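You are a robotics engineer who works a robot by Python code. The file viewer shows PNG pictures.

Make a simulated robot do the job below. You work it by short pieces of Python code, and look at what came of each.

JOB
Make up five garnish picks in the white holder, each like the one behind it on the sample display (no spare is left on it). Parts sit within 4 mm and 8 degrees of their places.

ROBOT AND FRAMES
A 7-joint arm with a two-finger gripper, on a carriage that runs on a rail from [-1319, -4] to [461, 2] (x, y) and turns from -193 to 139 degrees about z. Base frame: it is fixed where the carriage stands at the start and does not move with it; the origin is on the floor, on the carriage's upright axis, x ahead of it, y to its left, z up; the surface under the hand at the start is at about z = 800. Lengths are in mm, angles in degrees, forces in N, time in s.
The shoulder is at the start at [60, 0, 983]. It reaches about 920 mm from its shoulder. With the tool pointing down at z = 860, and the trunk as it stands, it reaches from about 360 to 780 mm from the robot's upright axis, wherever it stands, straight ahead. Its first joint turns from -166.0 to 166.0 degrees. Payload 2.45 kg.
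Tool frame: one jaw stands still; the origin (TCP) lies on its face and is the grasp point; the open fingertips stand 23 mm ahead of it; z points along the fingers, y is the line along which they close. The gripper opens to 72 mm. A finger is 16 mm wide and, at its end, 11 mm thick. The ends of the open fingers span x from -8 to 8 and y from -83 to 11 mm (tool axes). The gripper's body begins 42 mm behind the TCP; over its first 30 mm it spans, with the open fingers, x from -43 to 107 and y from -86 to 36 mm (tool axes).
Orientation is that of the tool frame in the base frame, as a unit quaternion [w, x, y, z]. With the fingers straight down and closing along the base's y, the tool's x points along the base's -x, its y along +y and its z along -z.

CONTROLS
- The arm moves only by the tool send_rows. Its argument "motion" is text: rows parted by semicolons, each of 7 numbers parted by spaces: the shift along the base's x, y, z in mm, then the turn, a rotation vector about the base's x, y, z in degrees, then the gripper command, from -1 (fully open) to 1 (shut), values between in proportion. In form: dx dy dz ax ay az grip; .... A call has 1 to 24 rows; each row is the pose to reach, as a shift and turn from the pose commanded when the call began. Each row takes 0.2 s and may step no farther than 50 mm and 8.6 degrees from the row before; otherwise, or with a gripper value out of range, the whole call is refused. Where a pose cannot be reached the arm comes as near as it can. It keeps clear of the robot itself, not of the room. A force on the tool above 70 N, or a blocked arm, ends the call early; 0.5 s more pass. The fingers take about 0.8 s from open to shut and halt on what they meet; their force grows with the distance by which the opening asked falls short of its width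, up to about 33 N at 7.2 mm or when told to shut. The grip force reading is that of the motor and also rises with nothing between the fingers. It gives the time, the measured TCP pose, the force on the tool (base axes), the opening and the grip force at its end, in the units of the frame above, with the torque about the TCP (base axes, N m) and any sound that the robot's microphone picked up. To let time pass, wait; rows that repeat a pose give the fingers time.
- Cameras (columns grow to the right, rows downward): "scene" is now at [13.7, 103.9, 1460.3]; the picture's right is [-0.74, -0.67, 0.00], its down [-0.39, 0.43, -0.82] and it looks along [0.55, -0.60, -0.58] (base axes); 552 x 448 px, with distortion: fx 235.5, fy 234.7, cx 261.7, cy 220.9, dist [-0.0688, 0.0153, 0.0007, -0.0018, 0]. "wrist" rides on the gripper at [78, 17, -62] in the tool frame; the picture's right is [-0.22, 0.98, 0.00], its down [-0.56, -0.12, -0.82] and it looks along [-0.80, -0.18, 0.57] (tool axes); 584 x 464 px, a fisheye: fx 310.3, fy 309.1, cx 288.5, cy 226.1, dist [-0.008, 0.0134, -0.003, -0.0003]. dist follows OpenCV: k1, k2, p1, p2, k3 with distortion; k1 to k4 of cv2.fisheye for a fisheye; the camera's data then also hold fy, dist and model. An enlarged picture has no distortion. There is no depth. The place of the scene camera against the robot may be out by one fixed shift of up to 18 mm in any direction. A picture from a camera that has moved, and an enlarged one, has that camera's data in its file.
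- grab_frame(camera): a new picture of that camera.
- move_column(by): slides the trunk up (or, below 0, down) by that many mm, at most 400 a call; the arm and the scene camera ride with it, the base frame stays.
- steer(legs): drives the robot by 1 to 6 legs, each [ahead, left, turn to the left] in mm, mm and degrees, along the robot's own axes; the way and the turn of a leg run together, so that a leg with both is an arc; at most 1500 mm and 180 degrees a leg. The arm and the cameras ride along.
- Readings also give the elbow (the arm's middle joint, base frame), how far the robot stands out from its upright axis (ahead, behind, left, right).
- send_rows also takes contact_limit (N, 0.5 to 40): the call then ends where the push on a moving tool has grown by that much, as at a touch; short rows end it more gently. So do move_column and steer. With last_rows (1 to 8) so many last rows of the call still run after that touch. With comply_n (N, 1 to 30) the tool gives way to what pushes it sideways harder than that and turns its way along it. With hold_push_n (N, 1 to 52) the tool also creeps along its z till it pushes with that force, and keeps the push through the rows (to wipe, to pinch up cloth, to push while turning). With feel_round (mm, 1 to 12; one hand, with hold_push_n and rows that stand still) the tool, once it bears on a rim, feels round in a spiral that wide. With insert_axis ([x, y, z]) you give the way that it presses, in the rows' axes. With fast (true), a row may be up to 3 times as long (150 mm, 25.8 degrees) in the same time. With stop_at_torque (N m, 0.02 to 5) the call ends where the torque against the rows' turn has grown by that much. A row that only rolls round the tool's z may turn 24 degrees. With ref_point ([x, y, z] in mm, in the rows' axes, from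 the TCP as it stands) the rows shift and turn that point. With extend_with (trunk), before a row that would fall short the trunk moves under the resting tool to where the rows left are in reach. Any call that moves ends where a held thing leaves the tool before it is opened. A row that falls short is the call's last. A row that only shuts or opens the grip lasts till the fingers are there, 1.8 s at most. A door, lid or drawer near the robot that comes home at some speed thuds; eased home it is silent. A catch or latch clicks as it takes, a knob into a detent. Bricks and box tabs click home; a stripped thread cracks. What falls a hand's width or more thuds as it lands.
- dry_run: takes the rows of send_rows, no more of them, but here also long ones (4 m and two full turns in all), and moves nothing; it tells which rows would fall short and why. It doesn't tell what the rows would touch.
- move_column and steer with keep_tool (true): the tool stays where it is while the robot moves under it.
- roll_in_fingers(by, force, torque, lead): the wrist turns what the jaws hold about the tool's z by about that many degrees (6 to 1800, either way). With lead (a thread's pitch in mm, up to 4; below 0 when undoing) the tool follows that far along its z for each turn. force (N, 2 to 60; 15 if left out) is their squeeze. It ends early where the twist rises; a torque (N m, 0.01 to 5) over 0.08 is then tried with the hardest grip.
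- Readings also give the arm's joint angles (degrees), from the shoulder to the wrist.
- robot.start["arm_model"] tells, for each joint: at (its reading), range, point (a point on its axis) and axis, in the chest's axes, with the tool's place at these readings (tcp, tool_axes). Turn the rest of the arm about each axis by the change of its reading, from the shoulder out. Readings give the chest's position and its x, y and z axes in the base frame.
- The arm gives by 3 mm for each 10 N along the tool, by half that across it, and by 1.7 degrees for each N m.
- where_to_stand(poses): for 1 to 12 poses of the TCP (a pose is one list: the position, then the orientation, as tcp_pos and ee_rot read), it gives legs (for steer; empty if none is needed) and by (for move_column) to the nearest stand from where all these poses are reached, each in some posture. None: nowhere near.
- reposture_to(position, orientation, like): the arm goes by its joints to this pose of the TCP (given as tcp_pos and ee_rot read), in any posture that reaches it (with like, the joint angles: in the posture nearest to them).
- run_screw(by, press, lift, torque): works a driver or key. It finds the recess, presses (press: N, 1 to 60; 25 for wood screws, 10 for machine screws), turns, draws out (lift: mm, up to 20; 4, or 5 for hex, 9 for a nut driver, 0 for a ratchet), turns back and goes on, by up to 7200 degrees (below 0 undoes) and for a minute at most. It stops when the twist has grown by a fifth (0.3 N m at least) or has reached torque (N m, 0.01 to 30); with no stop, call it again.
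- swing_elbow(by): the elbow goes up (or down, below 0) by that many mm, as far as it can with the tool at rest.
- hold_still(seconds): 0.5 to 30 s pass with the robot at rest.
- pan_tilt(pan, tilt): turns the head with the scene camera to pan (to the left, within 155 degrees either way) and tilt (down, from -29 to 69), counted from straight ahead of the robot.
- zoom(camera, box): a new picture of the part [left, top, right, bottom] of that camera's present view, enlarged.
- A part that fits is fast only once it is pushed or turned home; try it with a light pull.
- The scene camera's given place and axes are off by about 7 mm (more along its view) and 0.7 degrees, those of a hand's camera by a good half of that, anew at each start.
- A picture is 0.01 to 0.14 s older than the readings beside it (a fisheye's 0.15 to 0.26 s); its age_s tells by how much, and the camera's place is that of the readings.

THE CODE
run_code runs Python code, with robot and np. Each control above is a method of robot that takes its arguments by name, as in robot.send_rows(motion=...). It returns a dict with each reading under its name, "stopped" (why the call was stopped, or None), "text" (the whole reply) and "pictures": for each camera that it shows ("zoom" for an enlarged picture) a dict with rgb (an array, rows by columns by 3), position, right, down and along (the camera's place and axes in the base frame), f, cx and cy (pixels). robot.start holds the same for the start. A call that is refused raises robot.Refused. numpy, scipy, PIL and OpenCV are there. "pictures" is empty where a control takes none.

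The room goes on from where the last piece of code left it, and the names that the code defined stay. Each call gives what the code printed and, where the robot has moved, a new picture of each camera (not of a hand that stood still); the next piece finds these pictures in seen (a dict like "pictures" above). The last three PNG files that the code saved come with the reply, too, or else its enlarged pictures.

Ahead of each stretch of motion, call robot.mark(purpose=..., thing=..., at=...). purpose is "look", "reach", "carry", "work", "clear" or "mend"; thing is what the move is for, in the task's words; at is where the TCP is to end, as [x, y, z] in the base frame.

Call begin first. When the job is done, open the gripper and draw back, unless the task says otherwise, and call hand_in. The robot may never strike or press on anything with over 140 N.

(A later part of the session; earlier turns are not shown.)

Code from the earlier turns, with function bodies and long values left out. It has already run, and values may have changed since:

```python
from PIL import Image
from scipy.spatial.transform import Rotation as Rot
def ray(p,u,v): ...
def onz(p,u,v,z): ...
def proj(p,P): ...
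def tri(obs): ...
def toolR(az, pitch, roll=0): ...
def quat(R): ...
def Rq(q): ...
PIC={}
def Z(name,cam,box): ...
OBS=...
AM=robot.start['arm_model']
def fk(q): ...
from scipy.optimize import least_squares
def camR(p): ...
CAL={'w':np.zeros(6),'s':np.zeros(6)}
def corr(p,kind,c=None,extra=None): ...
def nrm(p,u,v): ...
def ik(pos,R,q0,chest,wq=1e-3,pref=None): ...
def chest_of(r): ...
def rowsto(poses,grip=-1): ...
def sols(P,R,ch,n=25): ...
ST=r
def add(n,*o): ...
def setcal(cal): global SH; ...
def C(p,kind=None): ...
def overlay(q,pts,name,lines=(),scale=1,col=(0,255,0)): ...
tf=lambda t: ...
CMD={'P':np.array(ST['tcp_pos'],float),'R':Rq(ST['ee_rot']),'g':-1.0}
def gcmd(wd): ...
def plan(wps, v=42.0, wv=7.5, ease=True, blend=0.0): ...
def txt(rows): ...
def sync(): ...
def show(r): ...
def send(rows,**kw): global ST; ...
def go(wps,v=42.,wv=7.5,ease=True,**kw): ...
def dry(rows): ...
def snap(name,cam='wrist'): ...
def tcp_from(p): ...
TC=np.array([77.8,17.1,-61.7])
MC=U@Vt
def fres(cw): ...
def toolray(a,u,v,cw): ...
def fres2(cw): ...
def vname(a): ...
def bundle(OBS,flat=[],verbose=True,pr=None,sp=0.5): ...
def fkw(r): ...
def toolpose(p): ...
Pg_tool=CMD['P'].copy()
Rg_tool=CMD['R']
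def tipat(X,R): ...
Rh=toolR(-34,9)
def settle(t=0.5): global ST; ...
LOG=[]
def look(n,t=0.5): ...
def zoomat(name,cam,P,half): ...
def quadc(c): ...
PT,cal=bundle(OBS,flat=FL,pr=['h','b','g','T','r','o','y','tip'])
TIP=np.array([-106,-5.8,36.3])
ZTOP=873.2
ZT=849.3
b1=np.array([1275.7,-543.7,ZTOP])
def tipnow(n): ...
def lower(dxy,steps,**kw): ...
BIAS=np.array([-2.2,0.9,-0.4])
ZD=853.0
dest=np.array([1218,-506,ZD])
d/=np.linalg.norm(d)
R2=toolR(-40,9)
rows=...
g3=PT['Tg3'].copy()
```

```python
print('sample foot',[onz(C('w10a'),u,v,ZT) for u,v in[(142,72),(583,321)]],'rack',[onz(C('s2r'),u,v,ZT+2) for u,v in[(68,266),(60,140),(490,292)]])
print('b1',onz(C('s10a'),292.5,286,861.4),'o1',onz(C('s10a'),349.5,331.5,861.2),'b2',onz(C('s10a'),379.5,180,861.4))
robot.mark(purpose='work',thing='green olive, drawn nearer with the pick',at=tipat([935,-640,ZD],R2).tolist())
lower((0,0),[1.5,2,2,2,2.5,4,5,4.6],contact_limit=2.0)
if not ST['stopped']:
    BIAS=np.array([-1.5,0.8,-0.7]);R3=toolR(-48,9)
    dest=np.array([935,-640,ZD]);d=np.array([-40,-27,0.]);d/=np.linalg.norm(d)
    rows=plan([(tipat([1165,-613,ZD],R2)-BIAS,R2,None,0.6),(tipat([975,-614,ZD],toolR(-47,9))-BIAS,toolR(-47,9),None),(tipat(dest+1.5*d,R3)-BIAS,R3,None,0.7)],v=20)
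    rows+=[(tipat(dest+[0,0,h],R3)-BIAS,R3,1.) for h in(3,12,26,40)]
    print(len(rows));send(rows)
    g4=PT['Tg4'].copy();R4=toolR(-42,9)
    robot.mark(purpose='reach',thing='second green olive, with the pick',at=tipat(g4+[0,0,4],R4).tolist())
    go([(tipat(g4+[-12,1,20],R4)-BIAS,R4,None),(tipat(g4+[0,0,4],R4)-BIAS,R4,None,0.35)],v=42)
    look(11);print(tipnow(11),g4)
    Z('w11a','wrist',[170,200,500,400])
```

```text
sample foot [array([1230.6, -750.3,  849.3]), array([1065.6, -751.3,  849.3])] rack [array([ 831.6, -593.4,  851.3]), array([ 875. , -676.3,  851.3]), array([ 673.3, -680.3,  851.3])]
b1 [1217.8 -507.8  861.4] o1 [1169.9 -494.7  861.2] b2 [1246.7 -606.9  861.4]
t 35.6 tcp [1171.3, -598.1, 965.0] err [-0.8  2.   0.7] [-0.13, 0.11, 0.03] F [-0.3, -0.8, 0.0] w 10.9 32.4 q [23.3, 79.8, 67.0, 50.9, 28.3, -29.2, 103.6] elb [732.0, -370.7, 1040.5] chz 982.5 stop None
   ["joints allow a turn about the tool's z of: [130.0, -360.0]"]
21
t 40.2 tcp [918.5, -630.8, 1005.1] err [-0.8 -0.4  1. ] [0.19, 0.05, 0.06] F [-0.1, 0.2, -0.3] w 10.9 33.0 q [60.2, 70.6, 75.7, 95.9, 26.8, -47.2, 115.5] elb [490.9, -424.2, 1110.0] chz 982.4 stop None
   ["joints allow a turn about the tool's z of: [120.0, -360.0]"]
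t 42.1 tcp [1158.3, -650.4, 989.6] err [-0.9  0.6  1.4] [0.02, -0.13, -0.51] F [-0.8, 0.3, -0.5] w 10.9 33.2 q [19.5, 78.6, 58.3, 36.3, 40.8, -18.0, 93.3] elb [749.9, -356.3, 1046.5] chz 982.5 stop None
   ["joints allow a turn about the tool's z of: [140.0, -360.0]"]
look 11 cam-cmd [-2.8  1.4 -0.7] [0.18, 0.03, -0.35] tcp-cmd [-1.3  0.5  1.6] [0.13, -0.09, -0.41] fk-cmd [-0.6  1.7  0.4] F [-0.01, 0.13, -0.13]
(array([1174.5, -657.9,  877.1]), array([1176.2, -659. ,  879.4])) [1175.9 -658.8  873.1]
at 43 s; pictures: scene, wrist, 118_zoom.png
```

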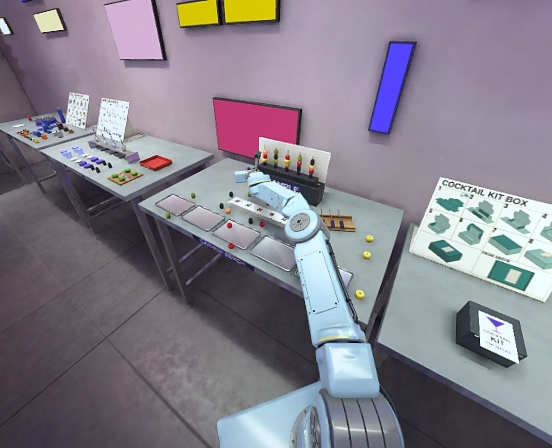

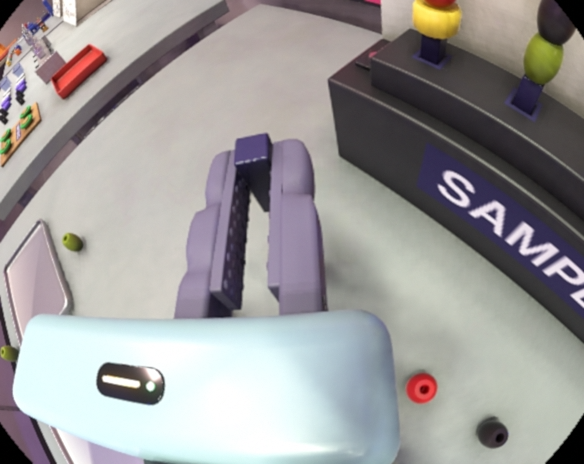

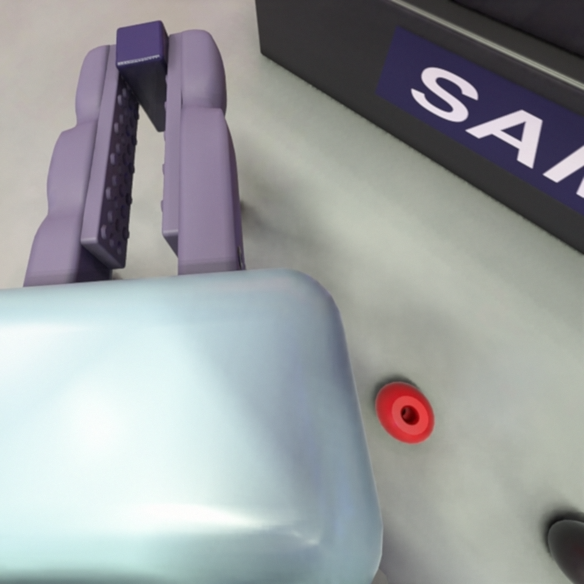

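```python
cs_=onz(C('w10a'),142,72,ZT)+np.array([0,-1.1,0])
print('r4 seen at',onz(C('w11a'),409,413.5,PT['Tr4'][2]),PT['Tr4'],'corner',onz(C('w11a'),261.5,55,ZT),cs_,'g2',onz(C('w11'),72,241.5,861.5),PT['g2'],'b4',onz(C('w11'),492.5,432.5,861.5),PT['b4'])
```

```text
r4 seen at [1060.5 -645.4  868.4] [1060.7 -646.2  868.4] corner [1229.6 -750.9  849.3] [1230.6 -751.4  849.3] g2 [1390.2 -497.5  861.5] [1388.7 -497.8  861.5] b4 [ 996.8 -652.3  861.5] [ 996.9 -652.7  861.7]
at 43 s; pictures: none, as the robot has not moved
```

```python
robot.mark(purpose='work',thing='second green olive, drawn nearer with the pick',at=tipat([940,-697,ZD],R4).tolist())
lower((1.1,-0.3),[1.0,2,2,2,2.5,4,5.3,5.3],contact_limit=2.0)
if not ST['stopped']:
    BIAS=np.array([-1.8,0.7,-0.7]);R5=toolR(-52,9)
    dest=np.array([940,-697,ZD]);d=np.array([-35,-9,0.]);d/=np.linalg.norm(d)
    rows=plan([(tipat([1130,-682,ZD],toolR(-44,9))-BIAS,toolR(-44,9),None,0.8),(tipat([975,-688,ZD],toolR(-51,9))-BIAS,toolR(-51,9),None),(tipat(dest+1.5*d,R5)-BIAS,R5,None,0.7)],v=20)
    rows+=[(tipat(dest+[0,0,h],R5)-BIAS,R5,1.) for h in(3,12,26,44)]
    print(len(rows));send(rows)
    P0=CMD['P'].copy();P1=Pg_tool+[0,0,60];wps=[]
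    for s_ in np.linspace(0,1,9)[1:]:
        P=P0+(P1-P0)*s_**0.8+np.array([-10,45,45])*np.sin(np.pi*s_)
        wps.append((P,toolR(-52-9.3*s_,9+71*s_,360-180*s_),None))
    wps.append((Pg_tool+[0,0,22],Rg_tool,None,0.6))
    rows=plan(wps,v=45,wv=8.2)
    for P,R,g in rows[::3]: print(P,P+R.apply(TIP),P+R.apply([107,17,-55]))
    t=dry(rows);print(len(rows),t)
    if t.startswith('every'):
        robot.mark(purpose='carry',thing='pick, back to its rack',at=Pg_tool.tolist())
        send(rows);look(12)
        Z('s12a','scene',[265,185,345,250])
```

```text
t 44.6 tcp [1161.8, -650.3, 964.9] err [1.5 1.  0.8] [0.19, -0.04, 0.08] F [-0.1, 0.1, 0.7] w 10.9 32.8 q [19.7, 81.2, 60.8, 35.6, 34.9, -17.7, 95.7] elb [752.0, -358.0, 1025.6] chz 982.4 stop None
   ["joints allow a turn about the tool's z of: [140.0, -360.0]"]
19
t 48.7 tcp [924.9, -684.8, 1010.2] err [-0.5  1.3  2.1] [0.08, -0.12, 0.2] F [-0.1, -1.2, 0.3] w 10.9 32.4 q [56.3, 72.0, 73.9, 83.7, 28.1, -42.0, 111.2] elb [518.8, -423.8, 1097.6] chz 982.4 stop None
   ["joints allow a turn about the tool's z of: [130.0, -360.0]"]
[ 916.9 -682.6 1009.1] [ 925.4 -696.3  898.1] [ 888.4 -661.6 1125.4]
[ 872.6 -664.3 1014.9] [ 839.9 -690.9  910.9] [ 888.2 -630.9 1130.7]
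[ 838.3 -649.3 1020.3] [ 774.5 -691.3  938.1] [ 889.7 -601.3 1119.4]
[ 808.  -639.5 1021.2] [ 729.7 -700.2  968.5] [ 879.6 -573.6 1093.9]
[ 780.8 -636.5 1015.9] [ 707.3 -717.7  991.6] [ 853.2 -550.2 1061.5]
[ 756.3 -640.6 1004. ] [ 705.3 -740.4  998.8] [ 811.  -535.2 1029.9]
[ 734.1 -651.   985.9] [ 717.8 -762.   986.4] [ 757.1 -533.2 1005. ]
[ 713.6 -665.9  963.5] [ 736.8 -775.4  956.4] [ 698.3 -548.2  989.3]
[ 700.6 -677.2  921.2] [ 748.6 -777.1  903.9] [ 660.3 -568.2  956.8]
26 every row is in reach
t 53.9 tcp [699.1, -676.1, 947.7] err [-1.5  1.1  0.3] [-0.17, -0.16, 0.01] F [0.2, -0.2, -0.3] w 10.9 32.6 q [39.4, 48.3, 6.5, 66.1, -21.2, 65.6, -28.0] elb [583.1, -353.6, 1229.0] chz 982.5 stop None
   ["joints allow a turn about the tool's z of: [280.0, -160.0]"]
t 54.8 tcp [700.0, -677.0, 909.8] err [-0.6  0.2  0.4] [-0.16, -0.18, -0.26] F [0.6, 0.8, -0.7] w 10.9 32.3 q [39.4, 50.5, 6.5, 68.8, -19.7, 59.7, -25.9] elb [584.6, -363.1, 1212.7] chz 982.4 stop None
   ["joints allow a turn about the tool's z of: [280.0, -160.0]"]
look 12 cam-cmd [ 0.  -0.2  0.9] [-0.11, -0.28, -0.19] tcp-cmd [-0.7  0.2  0.6] [-0.16, -0.18, -0.26] fk-cmd [-0.1  1.6  0.4] F [0.2, 0.0, -0.51]
at 55 s; pictures: scene, wrist, 128_zoom.png
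```

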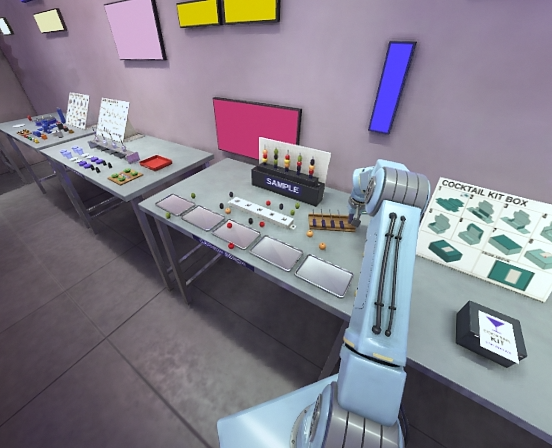

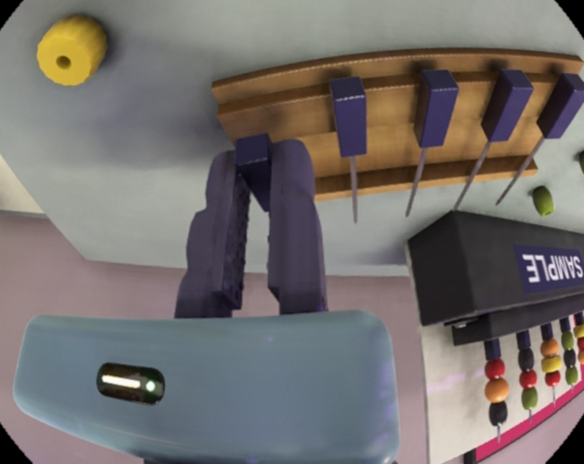

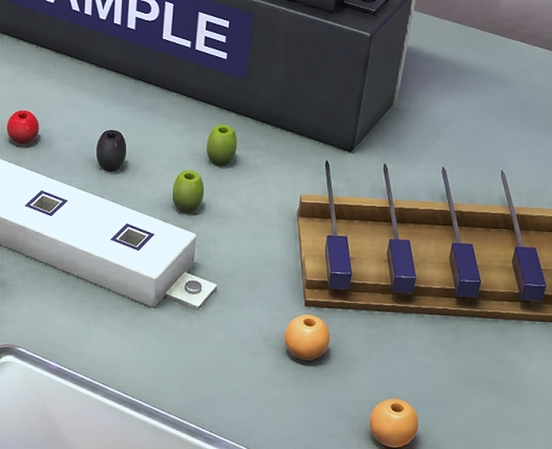

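```python
def frames(q,ch):
    cp,cR=ch;T=np.eye(4);pts=[];axs=[];Ts=[]
    for i in range(7):
        a=np.array(AM['axis'][i]);a=a/np.linalg.norm(a);P=np.array(AM['point'][i])
        pts.append(cp+cR@(T[:3,:3]@P+T[:3,3]));axs.append(cR@T[:3,:3]@a)
        Ri=Rot.from_rotvec(a*np.radians(q[i]-AM['at'][i])).as_matrix()
        M=np.eye(4);M[:3,:3]=Ri;M[:3,3]=P-Ri@P;T=T@M
    return pts,axs,cp+cR@(T[:3,:3]@np.array(AM['tcp'])+T[:3,3]),cR@T[:3,:3]@np.array(AM['tool_axes']).T
def circ(c,a,r_,n=16):
    u=np.cross(a,[0.3,0.2,1]);u/=np.linalg.norm(u);v=np.cross(a,u);t=np.linspace(0,2*np.pi,n+1)
    return c+r_*(np.outer(np.cos(t),u)+np.outer(np.sin(t),v))
ch=chest_of(ST)
def boxl(lo,hi):
    x0,y0,z0=lo;x1,y1,z1=hi
    return [np.array(l) for l in([[x0,y0,z0],[x1,y0,z0],[x1,y1,z0],[x0,y1,z0],[x0,y0,z0]],[[x0,y0,z1],[x1,y0,z1],[x1,y1,z1],[x0,y1,z1],[x0,y0,z1]])]
for k,q,nm in(('s7a',[19.0,74.9,66.2,54.7,34.7,-30.6,101.5],'a.png'),('s9a',[7.5,82.2,59.1,30.3,39.8,-17.2,91.7],'b.png')):
    pts,axs,P,M=frames(q,ch);Wc=pts[5];print(axs[5].round(2).tolist(),Wc)
    L=[circ(Wc+axs[5]*d,axs[5],r_) for d,r_ in((0,45),(-55,25))]+[np.array([Wc,pts[4]]),np.array([Wc,P])]+[P+l@M.T for l in boxl((-19,-86,-72),(19,25,-42))]+[circ(P-M[:,2]*75,M[:,2],37)]
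    overlay(C(k),[Wc],nm,lines=L,scale=2)
```

```text
[0.62, -0.21, 0.76] [1068.3 -421.7 1035.7]
[0.54, -0.33, 0.78] [1109.7 -436.1  992.2]
at 55 s; pictures: a.png, b.png
```

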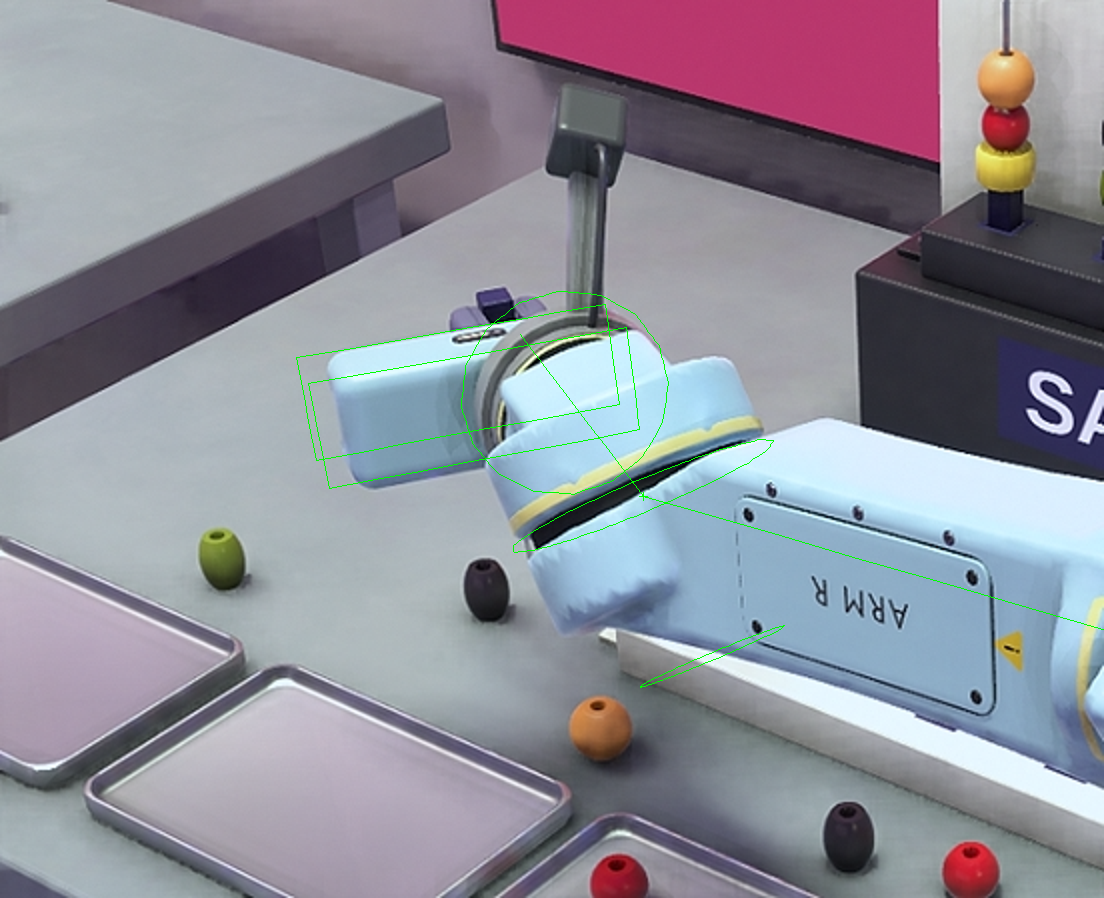

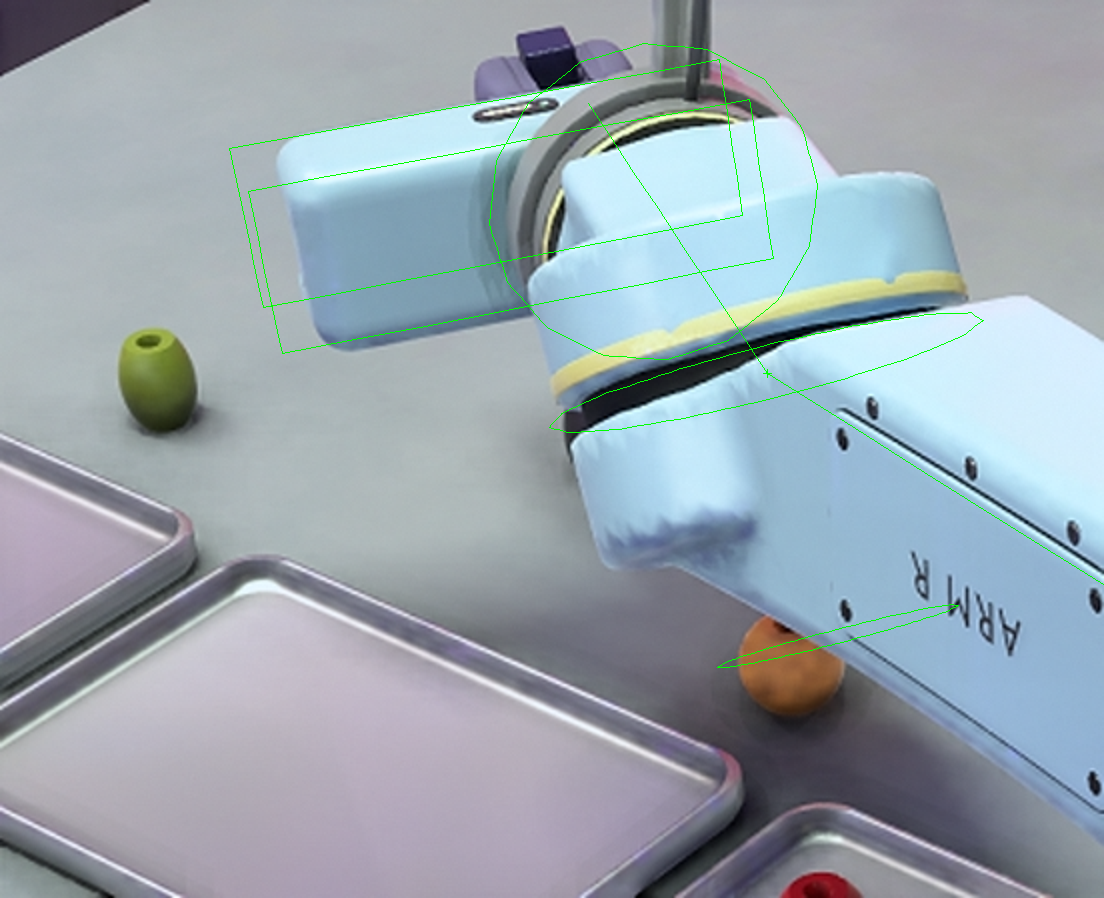

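```python
PT['g3']=onz(C('s12a'),188,191.5,861.5);PT['g4']=onz(C('s12a'),221.5,145.5,861.5);PT['b1']=onz(C('s10a'),292.5,286,861.4)
for k in('g3','g4','b1'): OBS.pop(k,None)
OBS.pop('Tg3_',None)
print(PT['g3'],PT['g4'],onz(C('s12a'),111.5,150.5,861.5))
AZ0=6.0;e0=np.array([np.cos(np.radians(AZ0)),np.sin(np.radians(AZ0)),0])
front=np.array([820,-497,ZT+6])
Rl=toolR(AZ0,80,180)
Pl=front-24*e0-Rl.apply([0,-5.8,18.9]);Pl[2]=874.3;print(Pl)
rows=plan([(Pg_tool+[12,30,45],toolR(-56,80,180),None),(Pl+[-8,-12,55],toolR(AZ0-4,80,180),None),(Pl+[0,0,12],Rl,None,0.6),(Pl,Rl,None,0.18)],v=42)
print(len(rows),dry(rows))
for P,R,g in rows[::2]: print(P,P+R.apply(TIP))
# the later poses
Rs=toolR(AZ0,118);Ps=front-Rs.apply([0,-7.3,19])
R0=toolR(0,28);Ph0=PT['h0']+[0,0,12]-R0.apply([0,-6,21])
seq=[(Pl,Rl,1.),(Pl+[0,0,50],Rl,1.)]+[(Pl+[10*k,0,70],toolR(AZ0,80+38*k/4,180+45*k),1.) for k in(1,2,3,4)]+[(Ps,Rs,1.),(Ps+[30,0,90],toolR(AZ0,100),1.),(Ps+[150,-30,110],toolR(3,65),1.),(Ph0+[0,0,40],R0,1.),(Ph0,R0,1.)]
print(robot.dry_run(motion=txt(seq))['text'])
q=np.array(ST['joint angles'])
for P,R,g in seq:
    q,e,ea=ik(P,R,q,ch,wq=0.05);print(q,round(e,1))
```

```text
[ 935.1 -640.9  861.5] [ 941.6 -698.   861.5] [ 997.6 -652.8  861.5]
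[ 792.3 -494.1  874.3]
14 every row is in reach
[ 707.  -661.   921.8] [ 760.  -758.3  904.5]
[ 725.7 -621.2  931.8] [ 799.4 -704.   914.5]
[ 743.  -587.4  931.1] [ 834.4 -650.   913.7]
[ 760.2 -553.5  930.3] [ 864.  -592.3  913. ]
[ 777.4 -519.6  929.6] [ 887.5 -532.3  912.3]
[ 789.2 -498.7  902.7] [ 900.  -495.8  885.4]
[ 792.3 -494.1  877.5] [ 903.  -488.3  860.1]
every row is in reach
[ 43.7  42.9  30.1  99.7 -29.3  44.8 -63.2] 0.0
[ 45.   38.6  32.1  97.6 -28.7  52.  -66.7] 0.0
[ 31.   36.2  17.1  92.2 -28.7  62.3 -25.4] 0.0
[ 17.6  37.8   2.3  87.4 -30.   70.3  16.9] 0.0
[  5.6  41.6 -12.1  82.3 -30.8  78.7  57.7] 0.0
[ -4.6  47.5 -26.5  76.8 -30.7  87.6  96.3] 0.0
[ -3.1  53.5 -24.9  78.2 -26.4  78.4 101.3] 0.0
[  1.9  43.2 -19.3  76.  -18.   79.9  94.8] 0.0
[11.9 47.5 -4.5 64.  10.2 66.9 93.3] 0.0
[13.7 74.5 15.9 29.2 33.4 50.4 88.5] 0.1
[14.3 77.4 17.9 30.2 35.  47.8 85.1] 0.0
at 55 s; pictures: scene, wrist
```

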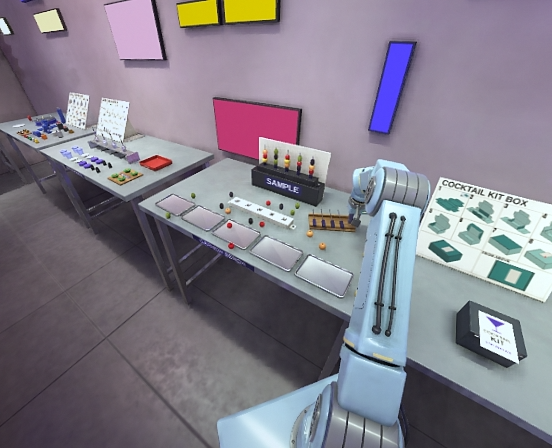

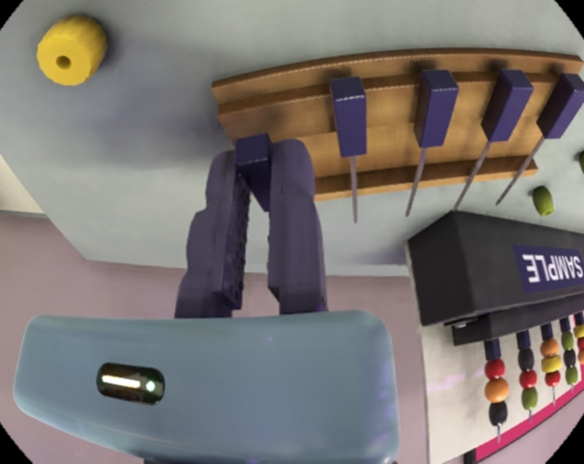

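```python
robot.mark(purpose='carry',thing='pick, laid on the table for a new hold',at=Pl.tolist())
send(rows+[(Pl,Rl,1.)])
print(ST['force'])
robot.mark(purpose='clear',thing='pick',at=(Pl+[0,0,50]).tolist())
send([(Pl,Rl,gcmd(21))])
side=Rl.apply([0,1.5,0])
Pho=Ps+[0,0,28]
wps=[(Pl+side+[0,0,10],Rl,None,0.35),(Pl+side+[0,0,50],toolR(AZ0,82,186),None)]+[(Pl+(Ps-Pl)*k/6+[0,0,58],toolR(AZ0,82+36*k/6,186+29*k),None) for k in range(1,6)]+[(Pho+[0,0,10],toolR(AZ0,117,356),None),(Pho,Rs,None,0.6)]
rows=plan(wps,v=42,wv=8.3);print(len(rows))
robot.mark(purpose='reach',thing='pick for the far socket',at=Ps.tolist())
send(rows);look(13)
Z('w13a','wrist',[150,0,380,230]);Z('s13a','scene',[270,190,350,255])
```

```text
t 58.6 tcp [792.4, -494.2, 874.8] err [ 0.1 -0.1  0.5] [0.04, 0.35, -0.12] F [0.3, 0.1, -0.3] w 10.9 33.2 q [42.1, 42.2, 27.8, 99.7, -26.8, 44.5, -64.9] elb [578.2, -324.3, 1261.7] chz 982.3 stop None
   ["joints allow a turn about the tool's z of: [360.0, -130.0]"]
[0.3, 0.1, -0.3]
t 59.1 tcp [792.2, -494.4, 875.0] err [-0.1 -0.3  0.7] [0.04, 0.35, -0.12] F [0.0, 0.8, -0.2] w 20.5 0.1 q [42.1, 42.2, 27.8, 99.7, -26.8, 44.5, -64.9] elb [578.2, -324.3, 1261.7] chz 982.3 stop None
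   ['mean force: [0.03, 0.01, 0.04]', "joints allow a turn about the tool's z of: [360.0, -130.0]"]
25
t 64.4 tcp [828.6, -501.6, 907.4] err [-1.   1.7  2. ] [-0.11, 0.32, 0.05] F [-0.1, -0.2, 0.9] w 20.5 0.1 q [-6.8, 52.1, -32.3, 77.5, -22.6, 82.2, 92.7] elb [785.6, -228.0, 1207.1] chz 982.9 stop None
   ["joints allow a turn about the tool's z of: [170.0, -290.0]"]
t 64.9 tcp [828.7, -502.9, 900.7] err [-0.9  0.4  0.6] [-0.14, -0.07, 0.06] F [0.8, 0.2, 0.7] w 20.5 0.0 q [-7.3, 52.7, -32.8, 77.8, -21.9, 81.3, 95.0] elb [790.8, -226.8, 1201.9] chz 982.9 stop None
   ["joints allow a turn about the tool's z of: [170.0, -290.0]"]
look 13 cam-cmd [-2.   0.1  0.7] [-0.09, 0.08, 0.19] tcp-cmd [-0.8  0.4  0.7] [-0.14, -0.07, 0.06] fk-cmd [0.7 1.6 0.6] F [0.32, -0.39, 0.16]
at 65 s; pictures: scene, wrist, 140_zoom.png, 141_zoom.png
```

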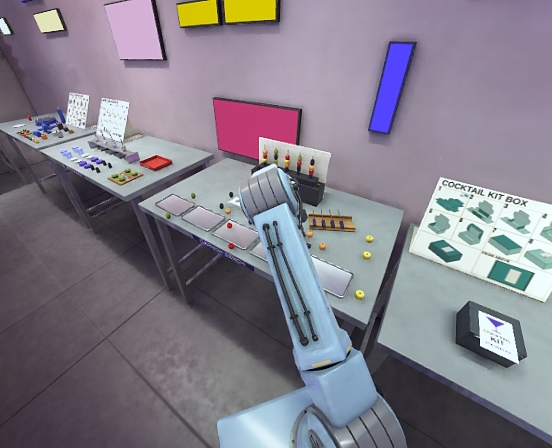

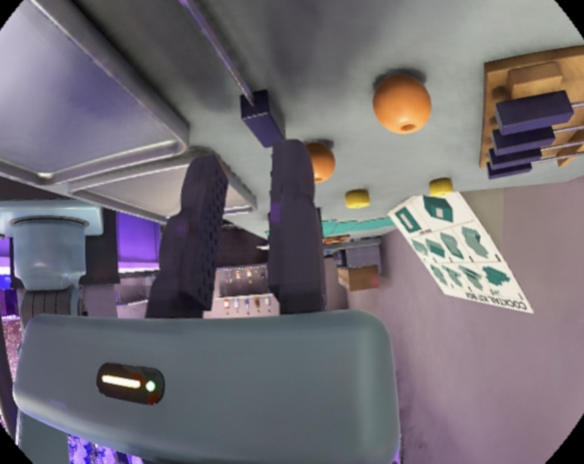

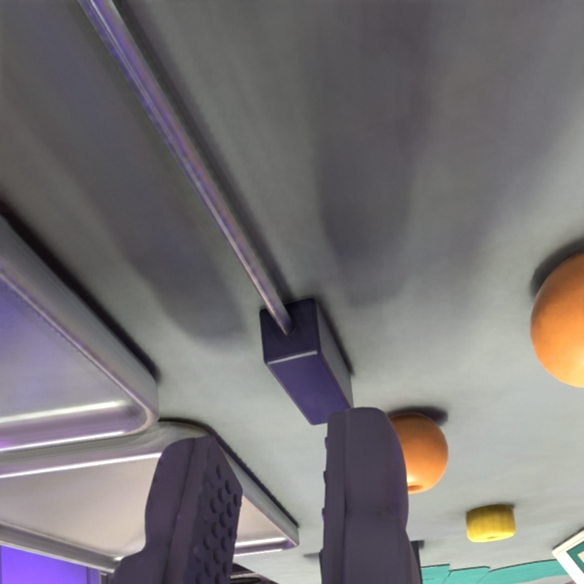

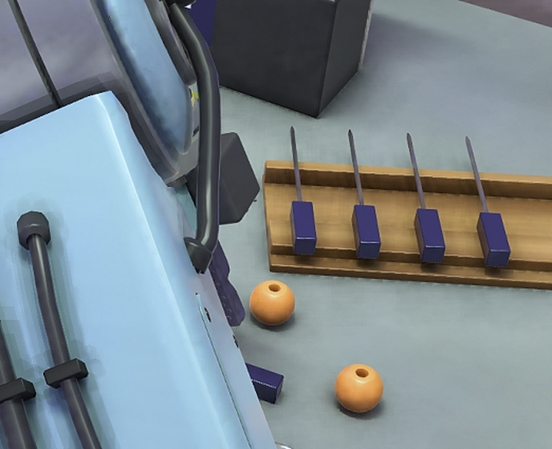

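```python
q=Z('w13b','wrist',[215,70,305,160])
Image.fromarray(np.clip(q['rgb']*1.7,0,255).astype(np.uint8)).resize((1168,1168),Image.BICUBIC).save('a.png')
q=Z('w13c','wrist',[365,50,584,200])
Image.fromarray(np.clip(q['rgb']*1.3,0,255).astype(np.uint8)).resize((1168,1168),Image.BICUBIC).save('b.png')
print({n:(proj(C('w13c'),PT[n])[0]*2).round().tolist() for n in ['o2','y1','tip0']})
```

```text
{'o2': [124.0, 680.0], 'y1': [231.0, 918.0], 'tip0': [3209.0, -125.0]}
at 65 s; pictures: a.png, b.png
```

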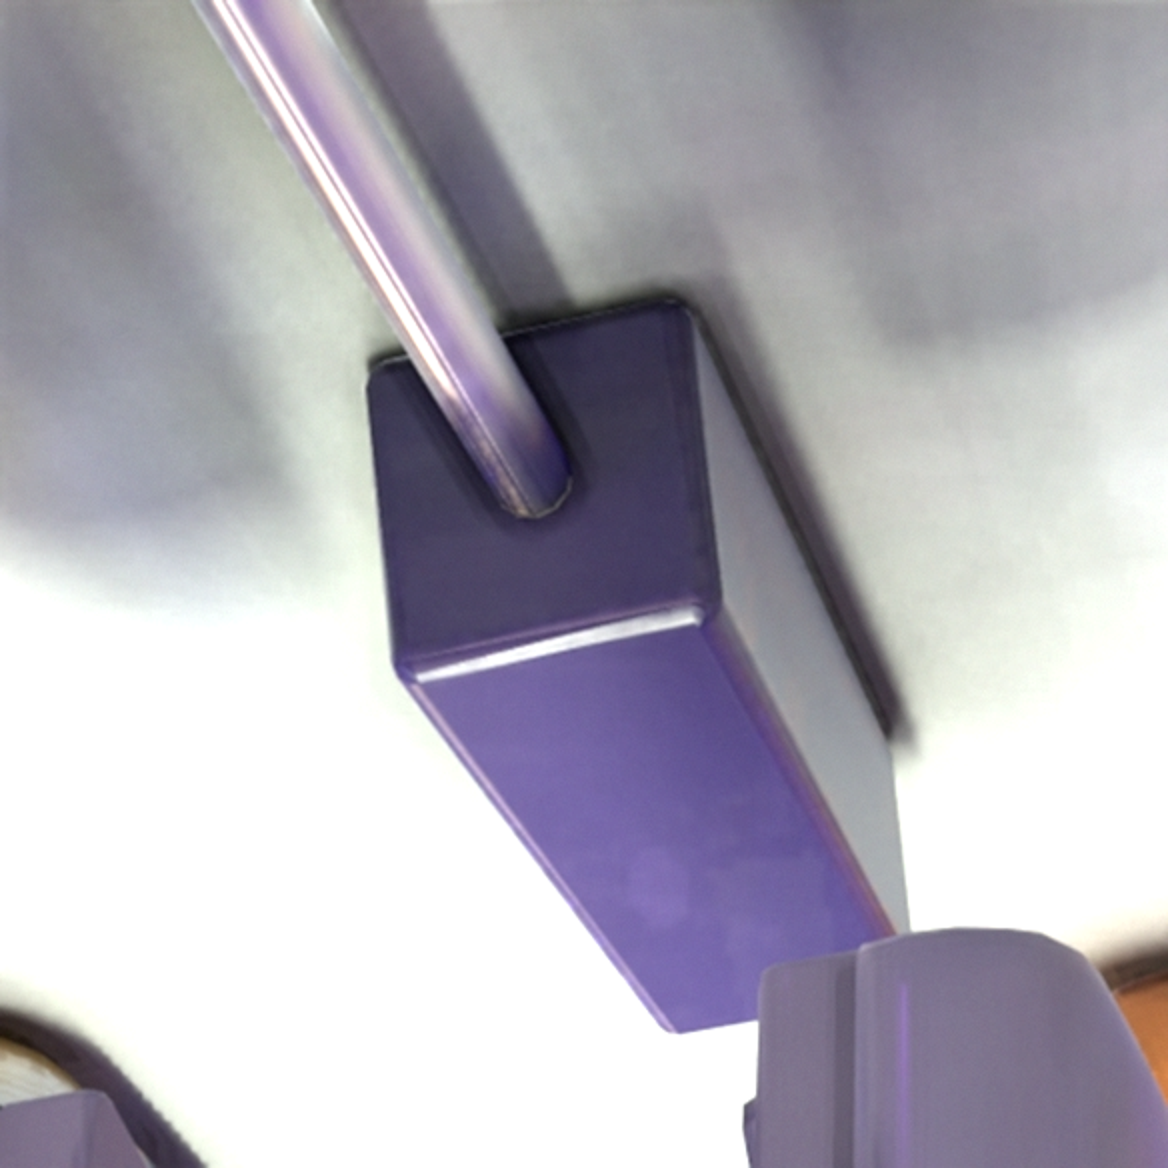

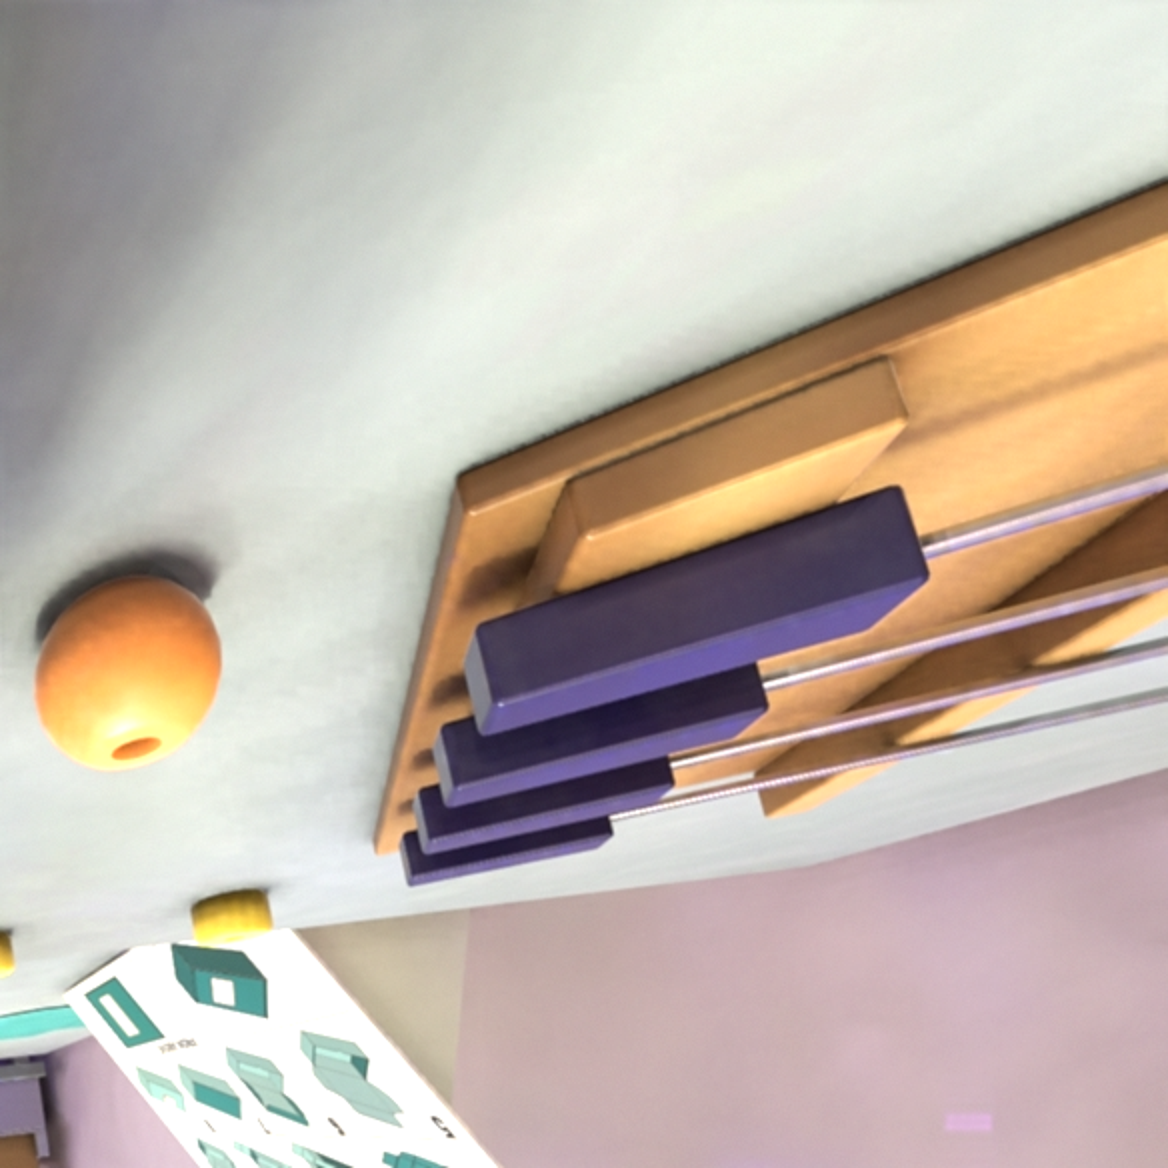

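```python
def toolcam(a):
    # camera of picture a, expressed in the tool frame
    q=dict(PIC[a]);cw=CAL['w'];M=MC@Rot.from_rotvec(np.radians(cw[3:])).as_matrix()
    q['position']=TC+MC@cw[:3];q['right'],q['down'],q['along']=M.T;return q
def fitpick(pts,lines,F0,az0,pit0=0.,zprior=None,pprior=3.):
    # pts: (pic,u,v,(along,left,up)) about the centre of the handle's needle end; lines: (pic,u,v) on the needle's axis
    def pose(x): return x[:3],Rot.from_euler('ZYX',[x[3],-x[4],x[5]],degrees=True)
    def f(x):
        F,R=pose(x);out=[]
        for a,u,v,m in pts:
            c=C(a);X=F+R.apply(m)-c['position'];out+=list(np.cross(X,ray(c,u,v))/0.12)
        for a,u,v in lines:
            c=C(a);d=ray(c,u,v);n=np.cross(d,R.apply([1,0,0]));n/=np.linalg.norm(n);out.append(n@(F-c['position'])/0.12)
        out.append((x[4]-pit0)/pprior);out.append(x[5]/0.3)
        if zprior: out.append((x[2]-zprior[0])/zprior[1])
        return np.array(out)
    s=least_squares(f,np.r_[F0,az0,pit0,0.]);sd=np.sqrt(np.diag(np.linalg.inv(s.jac.T@s.jac)))
    print('pick',s.x.round(2).tolist(),'sd',sd.round(2).tolist(),'cost',round(s.cost,1));return pose(s.x)
h=5.9
pts=[('w13b',u/2-.25,v/2-.25,m) for u,v,m in[(366,364,(0,h,-h)),(692,296,(0,-h,-h)),(724,607,(0,-h,h)),(395,677,(0,h,h)),(535,482,(0,0,0)),(670,1036,(-35.8,h,h)),(890,740,(-35.8,-h,-h))]]
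F,Rp=fitpick(pts,[('w13b',253/2,0),('w13a',97,0)],front,AZ0)
F,Rp=fitpick(pts,[('w13b',253/2,0),('w13a',97,0)],front,AZ0,zprior=(ZT+6,0.5))
print('o2',onz(C('w13c'),128.5/2,672/2,861.2),PT['o2'])
```

```text
pick [816.43, -497.17, 855.25, 6.24, 0.23, 0.14] sd [0.67, 0.1, 0.4, 0.12, 0.22, 0.23] cost 5.9
pick [816.46, -497.18, 855.27, 6.23, 0.24, 0.14] sd [0.53, 0.08, 0.31, 0.11, 0.2, 0.23] cost 5.9
o2 [ 815.4 -557.5  861.2] [ 813.3 -557.4  861.3]
at 65 s; pictures: none, as the robot has not moved
```

```python
def target_from(n,P,R):
    # command that puts the tool at P,R, using the error seen at look n
    L=[l for l in LOG if l[0]==n][-1]
    return np.array(P)-(L[5]-L[1]),(L[6]*L[2].inv()).inv()*R
e0=Rp.apply([1,0,0]);e0[2]=0;l0=np.array([-e0[1],e0[0],0])
Rs=toolR(6.23,118)
Ps=F+e0*(0.8+17.86-12.5)-l0*7.0;Ps[2]=874.3
Pc,Rc=target_from(13,Ps,Rs);print(Ps,Pc)
rows=plan([(Pc+[0,0,12],Rc,None),(Pc,Rc,None,0.4)],v=14,ease=False)+[(Pc,Rc,CMD['g'])]
send(rows)
send([(Pc,Rc,1.)])
look(14)
q=Z('w14a','wrist',[205,100,305,200]);Z('w14b','wrist',[150,0,380,230])
Image.fromarray(np.clip(q['rgb']*1.7,0,255).astype(np.uint8)).resize((1168,1168),Image.BICUBIC).save('a.png')
Image.fromarray(PIC['w14b']['rgb']).save('b.png')
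```

```text
[ 823.3 -503.5  874.3] [ 825.3 -503.5  873.6]
t 66.5 tcp [824.1, -503.0, 874.2] err [-1.2  0.5  0.6] [-0.23, 0.01, 0.02] F [0.2, 0.6, -0.5] w 20.5 0.0 q [-6.9, 54.5, -32.4, 79.4, -20.0, 77.3, 96.7] elb [796.5, -230.7, 1192.7] chz 982.9 stop None
   ["joints allow a turn about the tool's z of: [170.0, -290.0]"]
t 67.2 tcp [824.2, -503.0, 874.2] err [-1.1  0.5  0.6] [-0.23, 0.01, 0.02] F [0.0, -0.7, 0.2] w 10.7 32.7 q [-7.0, 54.5, -32.4, 79.5, -20.0, 77.2, 96.7] elb [796.5, -230.7, 1192.7] chz 982.9 stop None
   ['mean force: [0.06, 0.14, -0.04]', "joints allow a turn about the tool's z of: [170.0, -290.0]"]
look 14 cam-cmd [-1.9  0.1  0.7] [-0.19, 0.24, 0.15] tcp-cmd [-1.1  0.5  0.6] [-0.23, 0.01, 0.02] fk-cmd [0.1 1.9 0.2] F [-0.3, 0.04, -0.24]
at 68 s; pictures: scene, wrist, a.png, b.png
```

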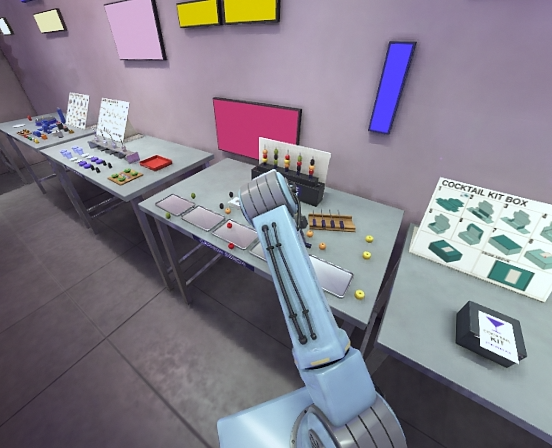

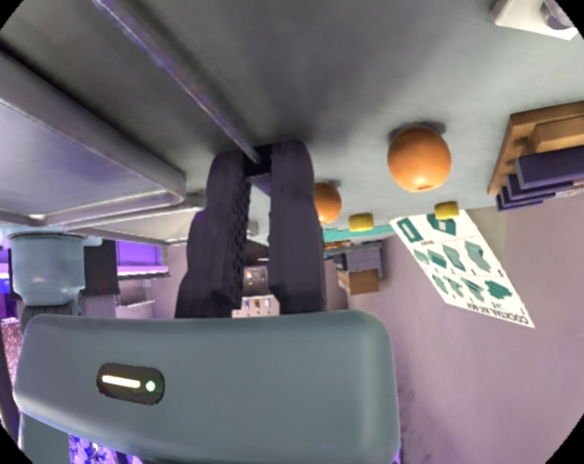

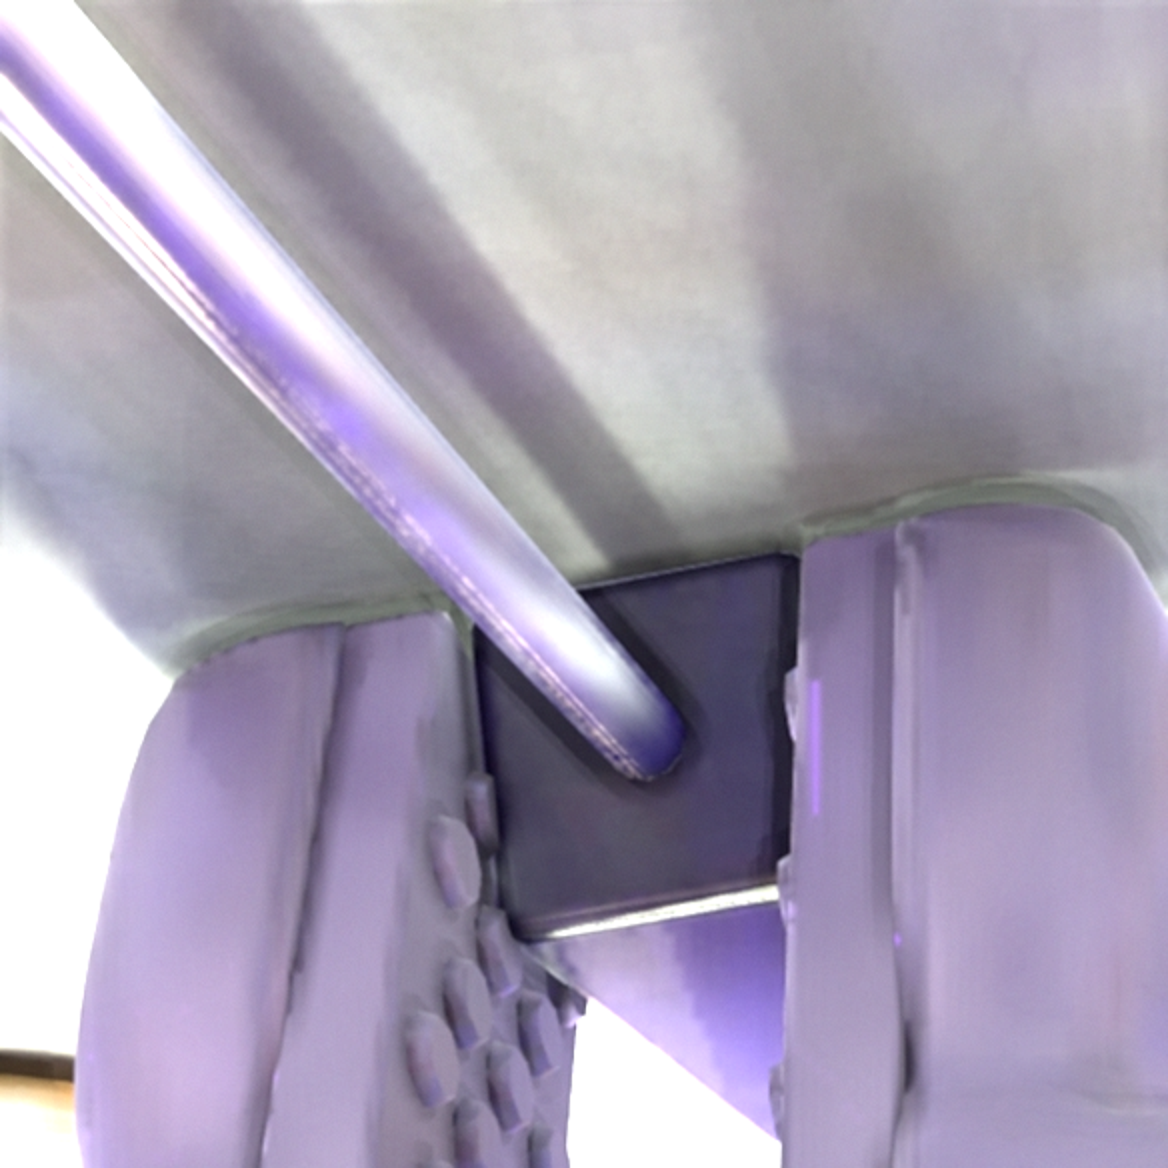

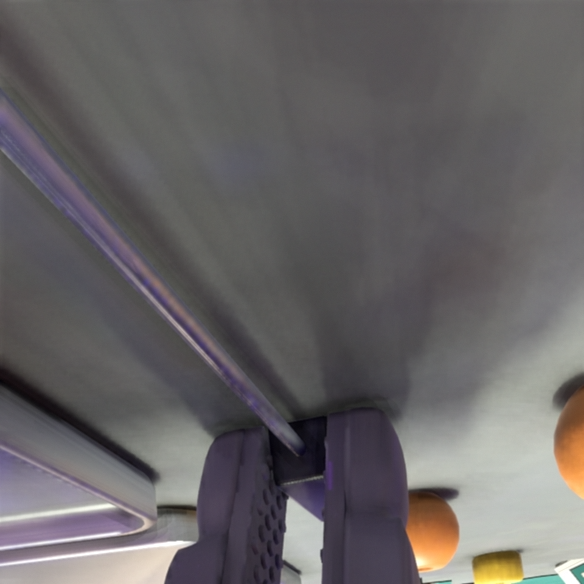

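```python
def onplane_tool(a,u,v,y=-5.8):
    c=toolcam(a);d=ray(c,u,v);o=c['position'];return o+d*(y-o[1])/d[1]
Tp,TR=toolpose('w14')
print('prior F',TR.inv().apply(F-Tp),'dir',TR.inv().apply(e0).round(3).tolist())
for y in(-5.5,-5.8,-6.1):
    Q=[onplane_tool(*o,y=y) for o in[('w14a',647/2-.25,742/2-.25),('w14a',20,29.5),('w14b',0,121),('w14',98,0)]]
    print(y,Q,[round(np.degrees(np.arctan2(-(q_-Q[0])[2],(q_-Q[0])[0])),1) for q_ in Q[1:]],[round(q_[0]*np.sin(np.radians(28))+q_[2]*np.cos(np.radians(28)),2) for q_ in Q])
pts=[('w14a',u/2-.25,v/2-.25,m) for u,v,m in[(647,742,(0,0,0)),(512,938,(0,h,h)),(797,551,(0,-h,-h))]]
pts0=[('w13b',u/2-.25,v/2-.25,m) for u,v,m in[(366,364,(0,h,-h))]]
F2,Rp2=fitpick(pts,[('w14a',20,29.5),('w14b',0,121)],F,6.2,zprior=(855.3,0.3),pprior=0.2)
print(TR.inv().apply(F2-Tp),TR.inv().apply(Rp2.apply([1,0,0])).round(3).tolist())
```

```text
prior F [ 3.5 -7.  19.7] dir [0.882, -0.001, -0.472]
-5.5 [array([ 6.2, -5.5, 16.4]), array([43.5, -5.5, -3.3]), array([ 66.7,  -5.5, -16.3]), array([ 75.6,  -5.5, -21.9])] [np.float64(27.9), np.float64(28.4), np.float64(28.9)] [np.float64(17.41), np.float64(17.51), np.float64(16.93), np.float64(16.14)]
-5.8 [array([ 5.4, -5.8, 17.3]), array([43.1, -5.8, -2.6]), array([ 66.6,  -5.8, -15.8]), array([ 75.6,  -5.8, -21.4])] [np.float64(27.9), np.float64(28.4), np.float64(28.9)] [np.float64(17.85), np.float64(17.94), np.float64(17.36), np.float64(16.56)]
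-6.1 [array([ 4.6, -6.1, 18.3]), array([42.7, -6.1, -1.9]), array([ 66.5,  -6.1, -15.2]), array([ 75.6,  -6.1, -21. ])] [np.float64(27.9), np.float64(28.4), np.float64(28.9)] [np.float64(18.28), np.float64(18.38), np.float64(17.78), np.float64(16.98)]
pick [814.92, -497.6, 854.93, 6.34, 0.01, 0.23] sd [0.68, 0.12, 0.24, 0.19, 0.2, 0.27] cost 6.4
[ 2.3 -6.8 20.8] [0.881, -0.003, -0.472]
at 68 s; pictures: none, as the robot has not moved
```

```python
FT=np.array([2.9,-6.6,20.2]);DT=np.array([np.cos(np.radians(28.1)),0,-np.sin(np.radians(28.1))]);BT=FT-36*DT
R0=toolR(0.3,28.1);BIAS=np.array([-2,0.6,0])
def botat(X,R): return np.array(X,float)-R.apply(BT)
Pend=botat(PT['h0']+[-4,24,12],R0)-BIAS
P0=CMD['P'].copy();P1=P0+[4,0,45]
wps=[(P0+[0,0,20],CMD['R'],None,0.6),(P1,toolR(6,114),None)]
for s_ in np.linspace(0,1,7)[1:]:
    wps.append((P1+(Pend-P1)*s_+np.array([0,0,45])*np.sin(np.pi*s_),toolR(6-5.7*s_,114-85.9*min(1,s_*1.06)),None,1 if s_<1 else 0.7))
rows=plan(wps,v=42,wv=8);print(len(rows),dry(rows),Pend)
robot.mark(purpose='carry',thing='pick, into the far socket of the white holder',at=botat(PT['h0']+[0,0,-19],R0).tolist())
send(rows);look(15)
Z('w15a','wrist',[280,110,440,270]);Z('s15a','scene',[205,175,275,232])
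print({n:proj(C('w15a'),PT[n])[0].round(1).tolist() for n in ['h0','Tb2']})
```

```text
14 every row is in reach [1150.7 -549.4  928.5]
t 71.0 tcp [1148.2, -547.2, 928.9] err [-2.5  2.2  0.4] [0.16, 0.05, -0.34] F [-0.4, 1.0, -0.2] w 10.7 33.1 q [12.8, 68.3, 11.2, 44.0, 48.5, 45.1, 78.6] elb [758.9, -333.8, 1101.1] chz 982.6 stop None
   ["joints allow a turn about the tool's z of: [100.0, -290.0]"]
look 15 cam-cmd [-2.2  0.8 -0.4] [0.19, 0.11, -0.23] tcp-cmd [-2.5  2.4  0.2] [0.2, 0.05, -0.18] fk-cmd [-0.7  1.6  1. ] F [0.23, -0.19, 0.08]
{'h0': [166.3, 259.6], 'Tb2': [369.4, -235.1]}
at 71 s; pictures: scene, wrist, 158_zoom.png, 159_zoom.png
```

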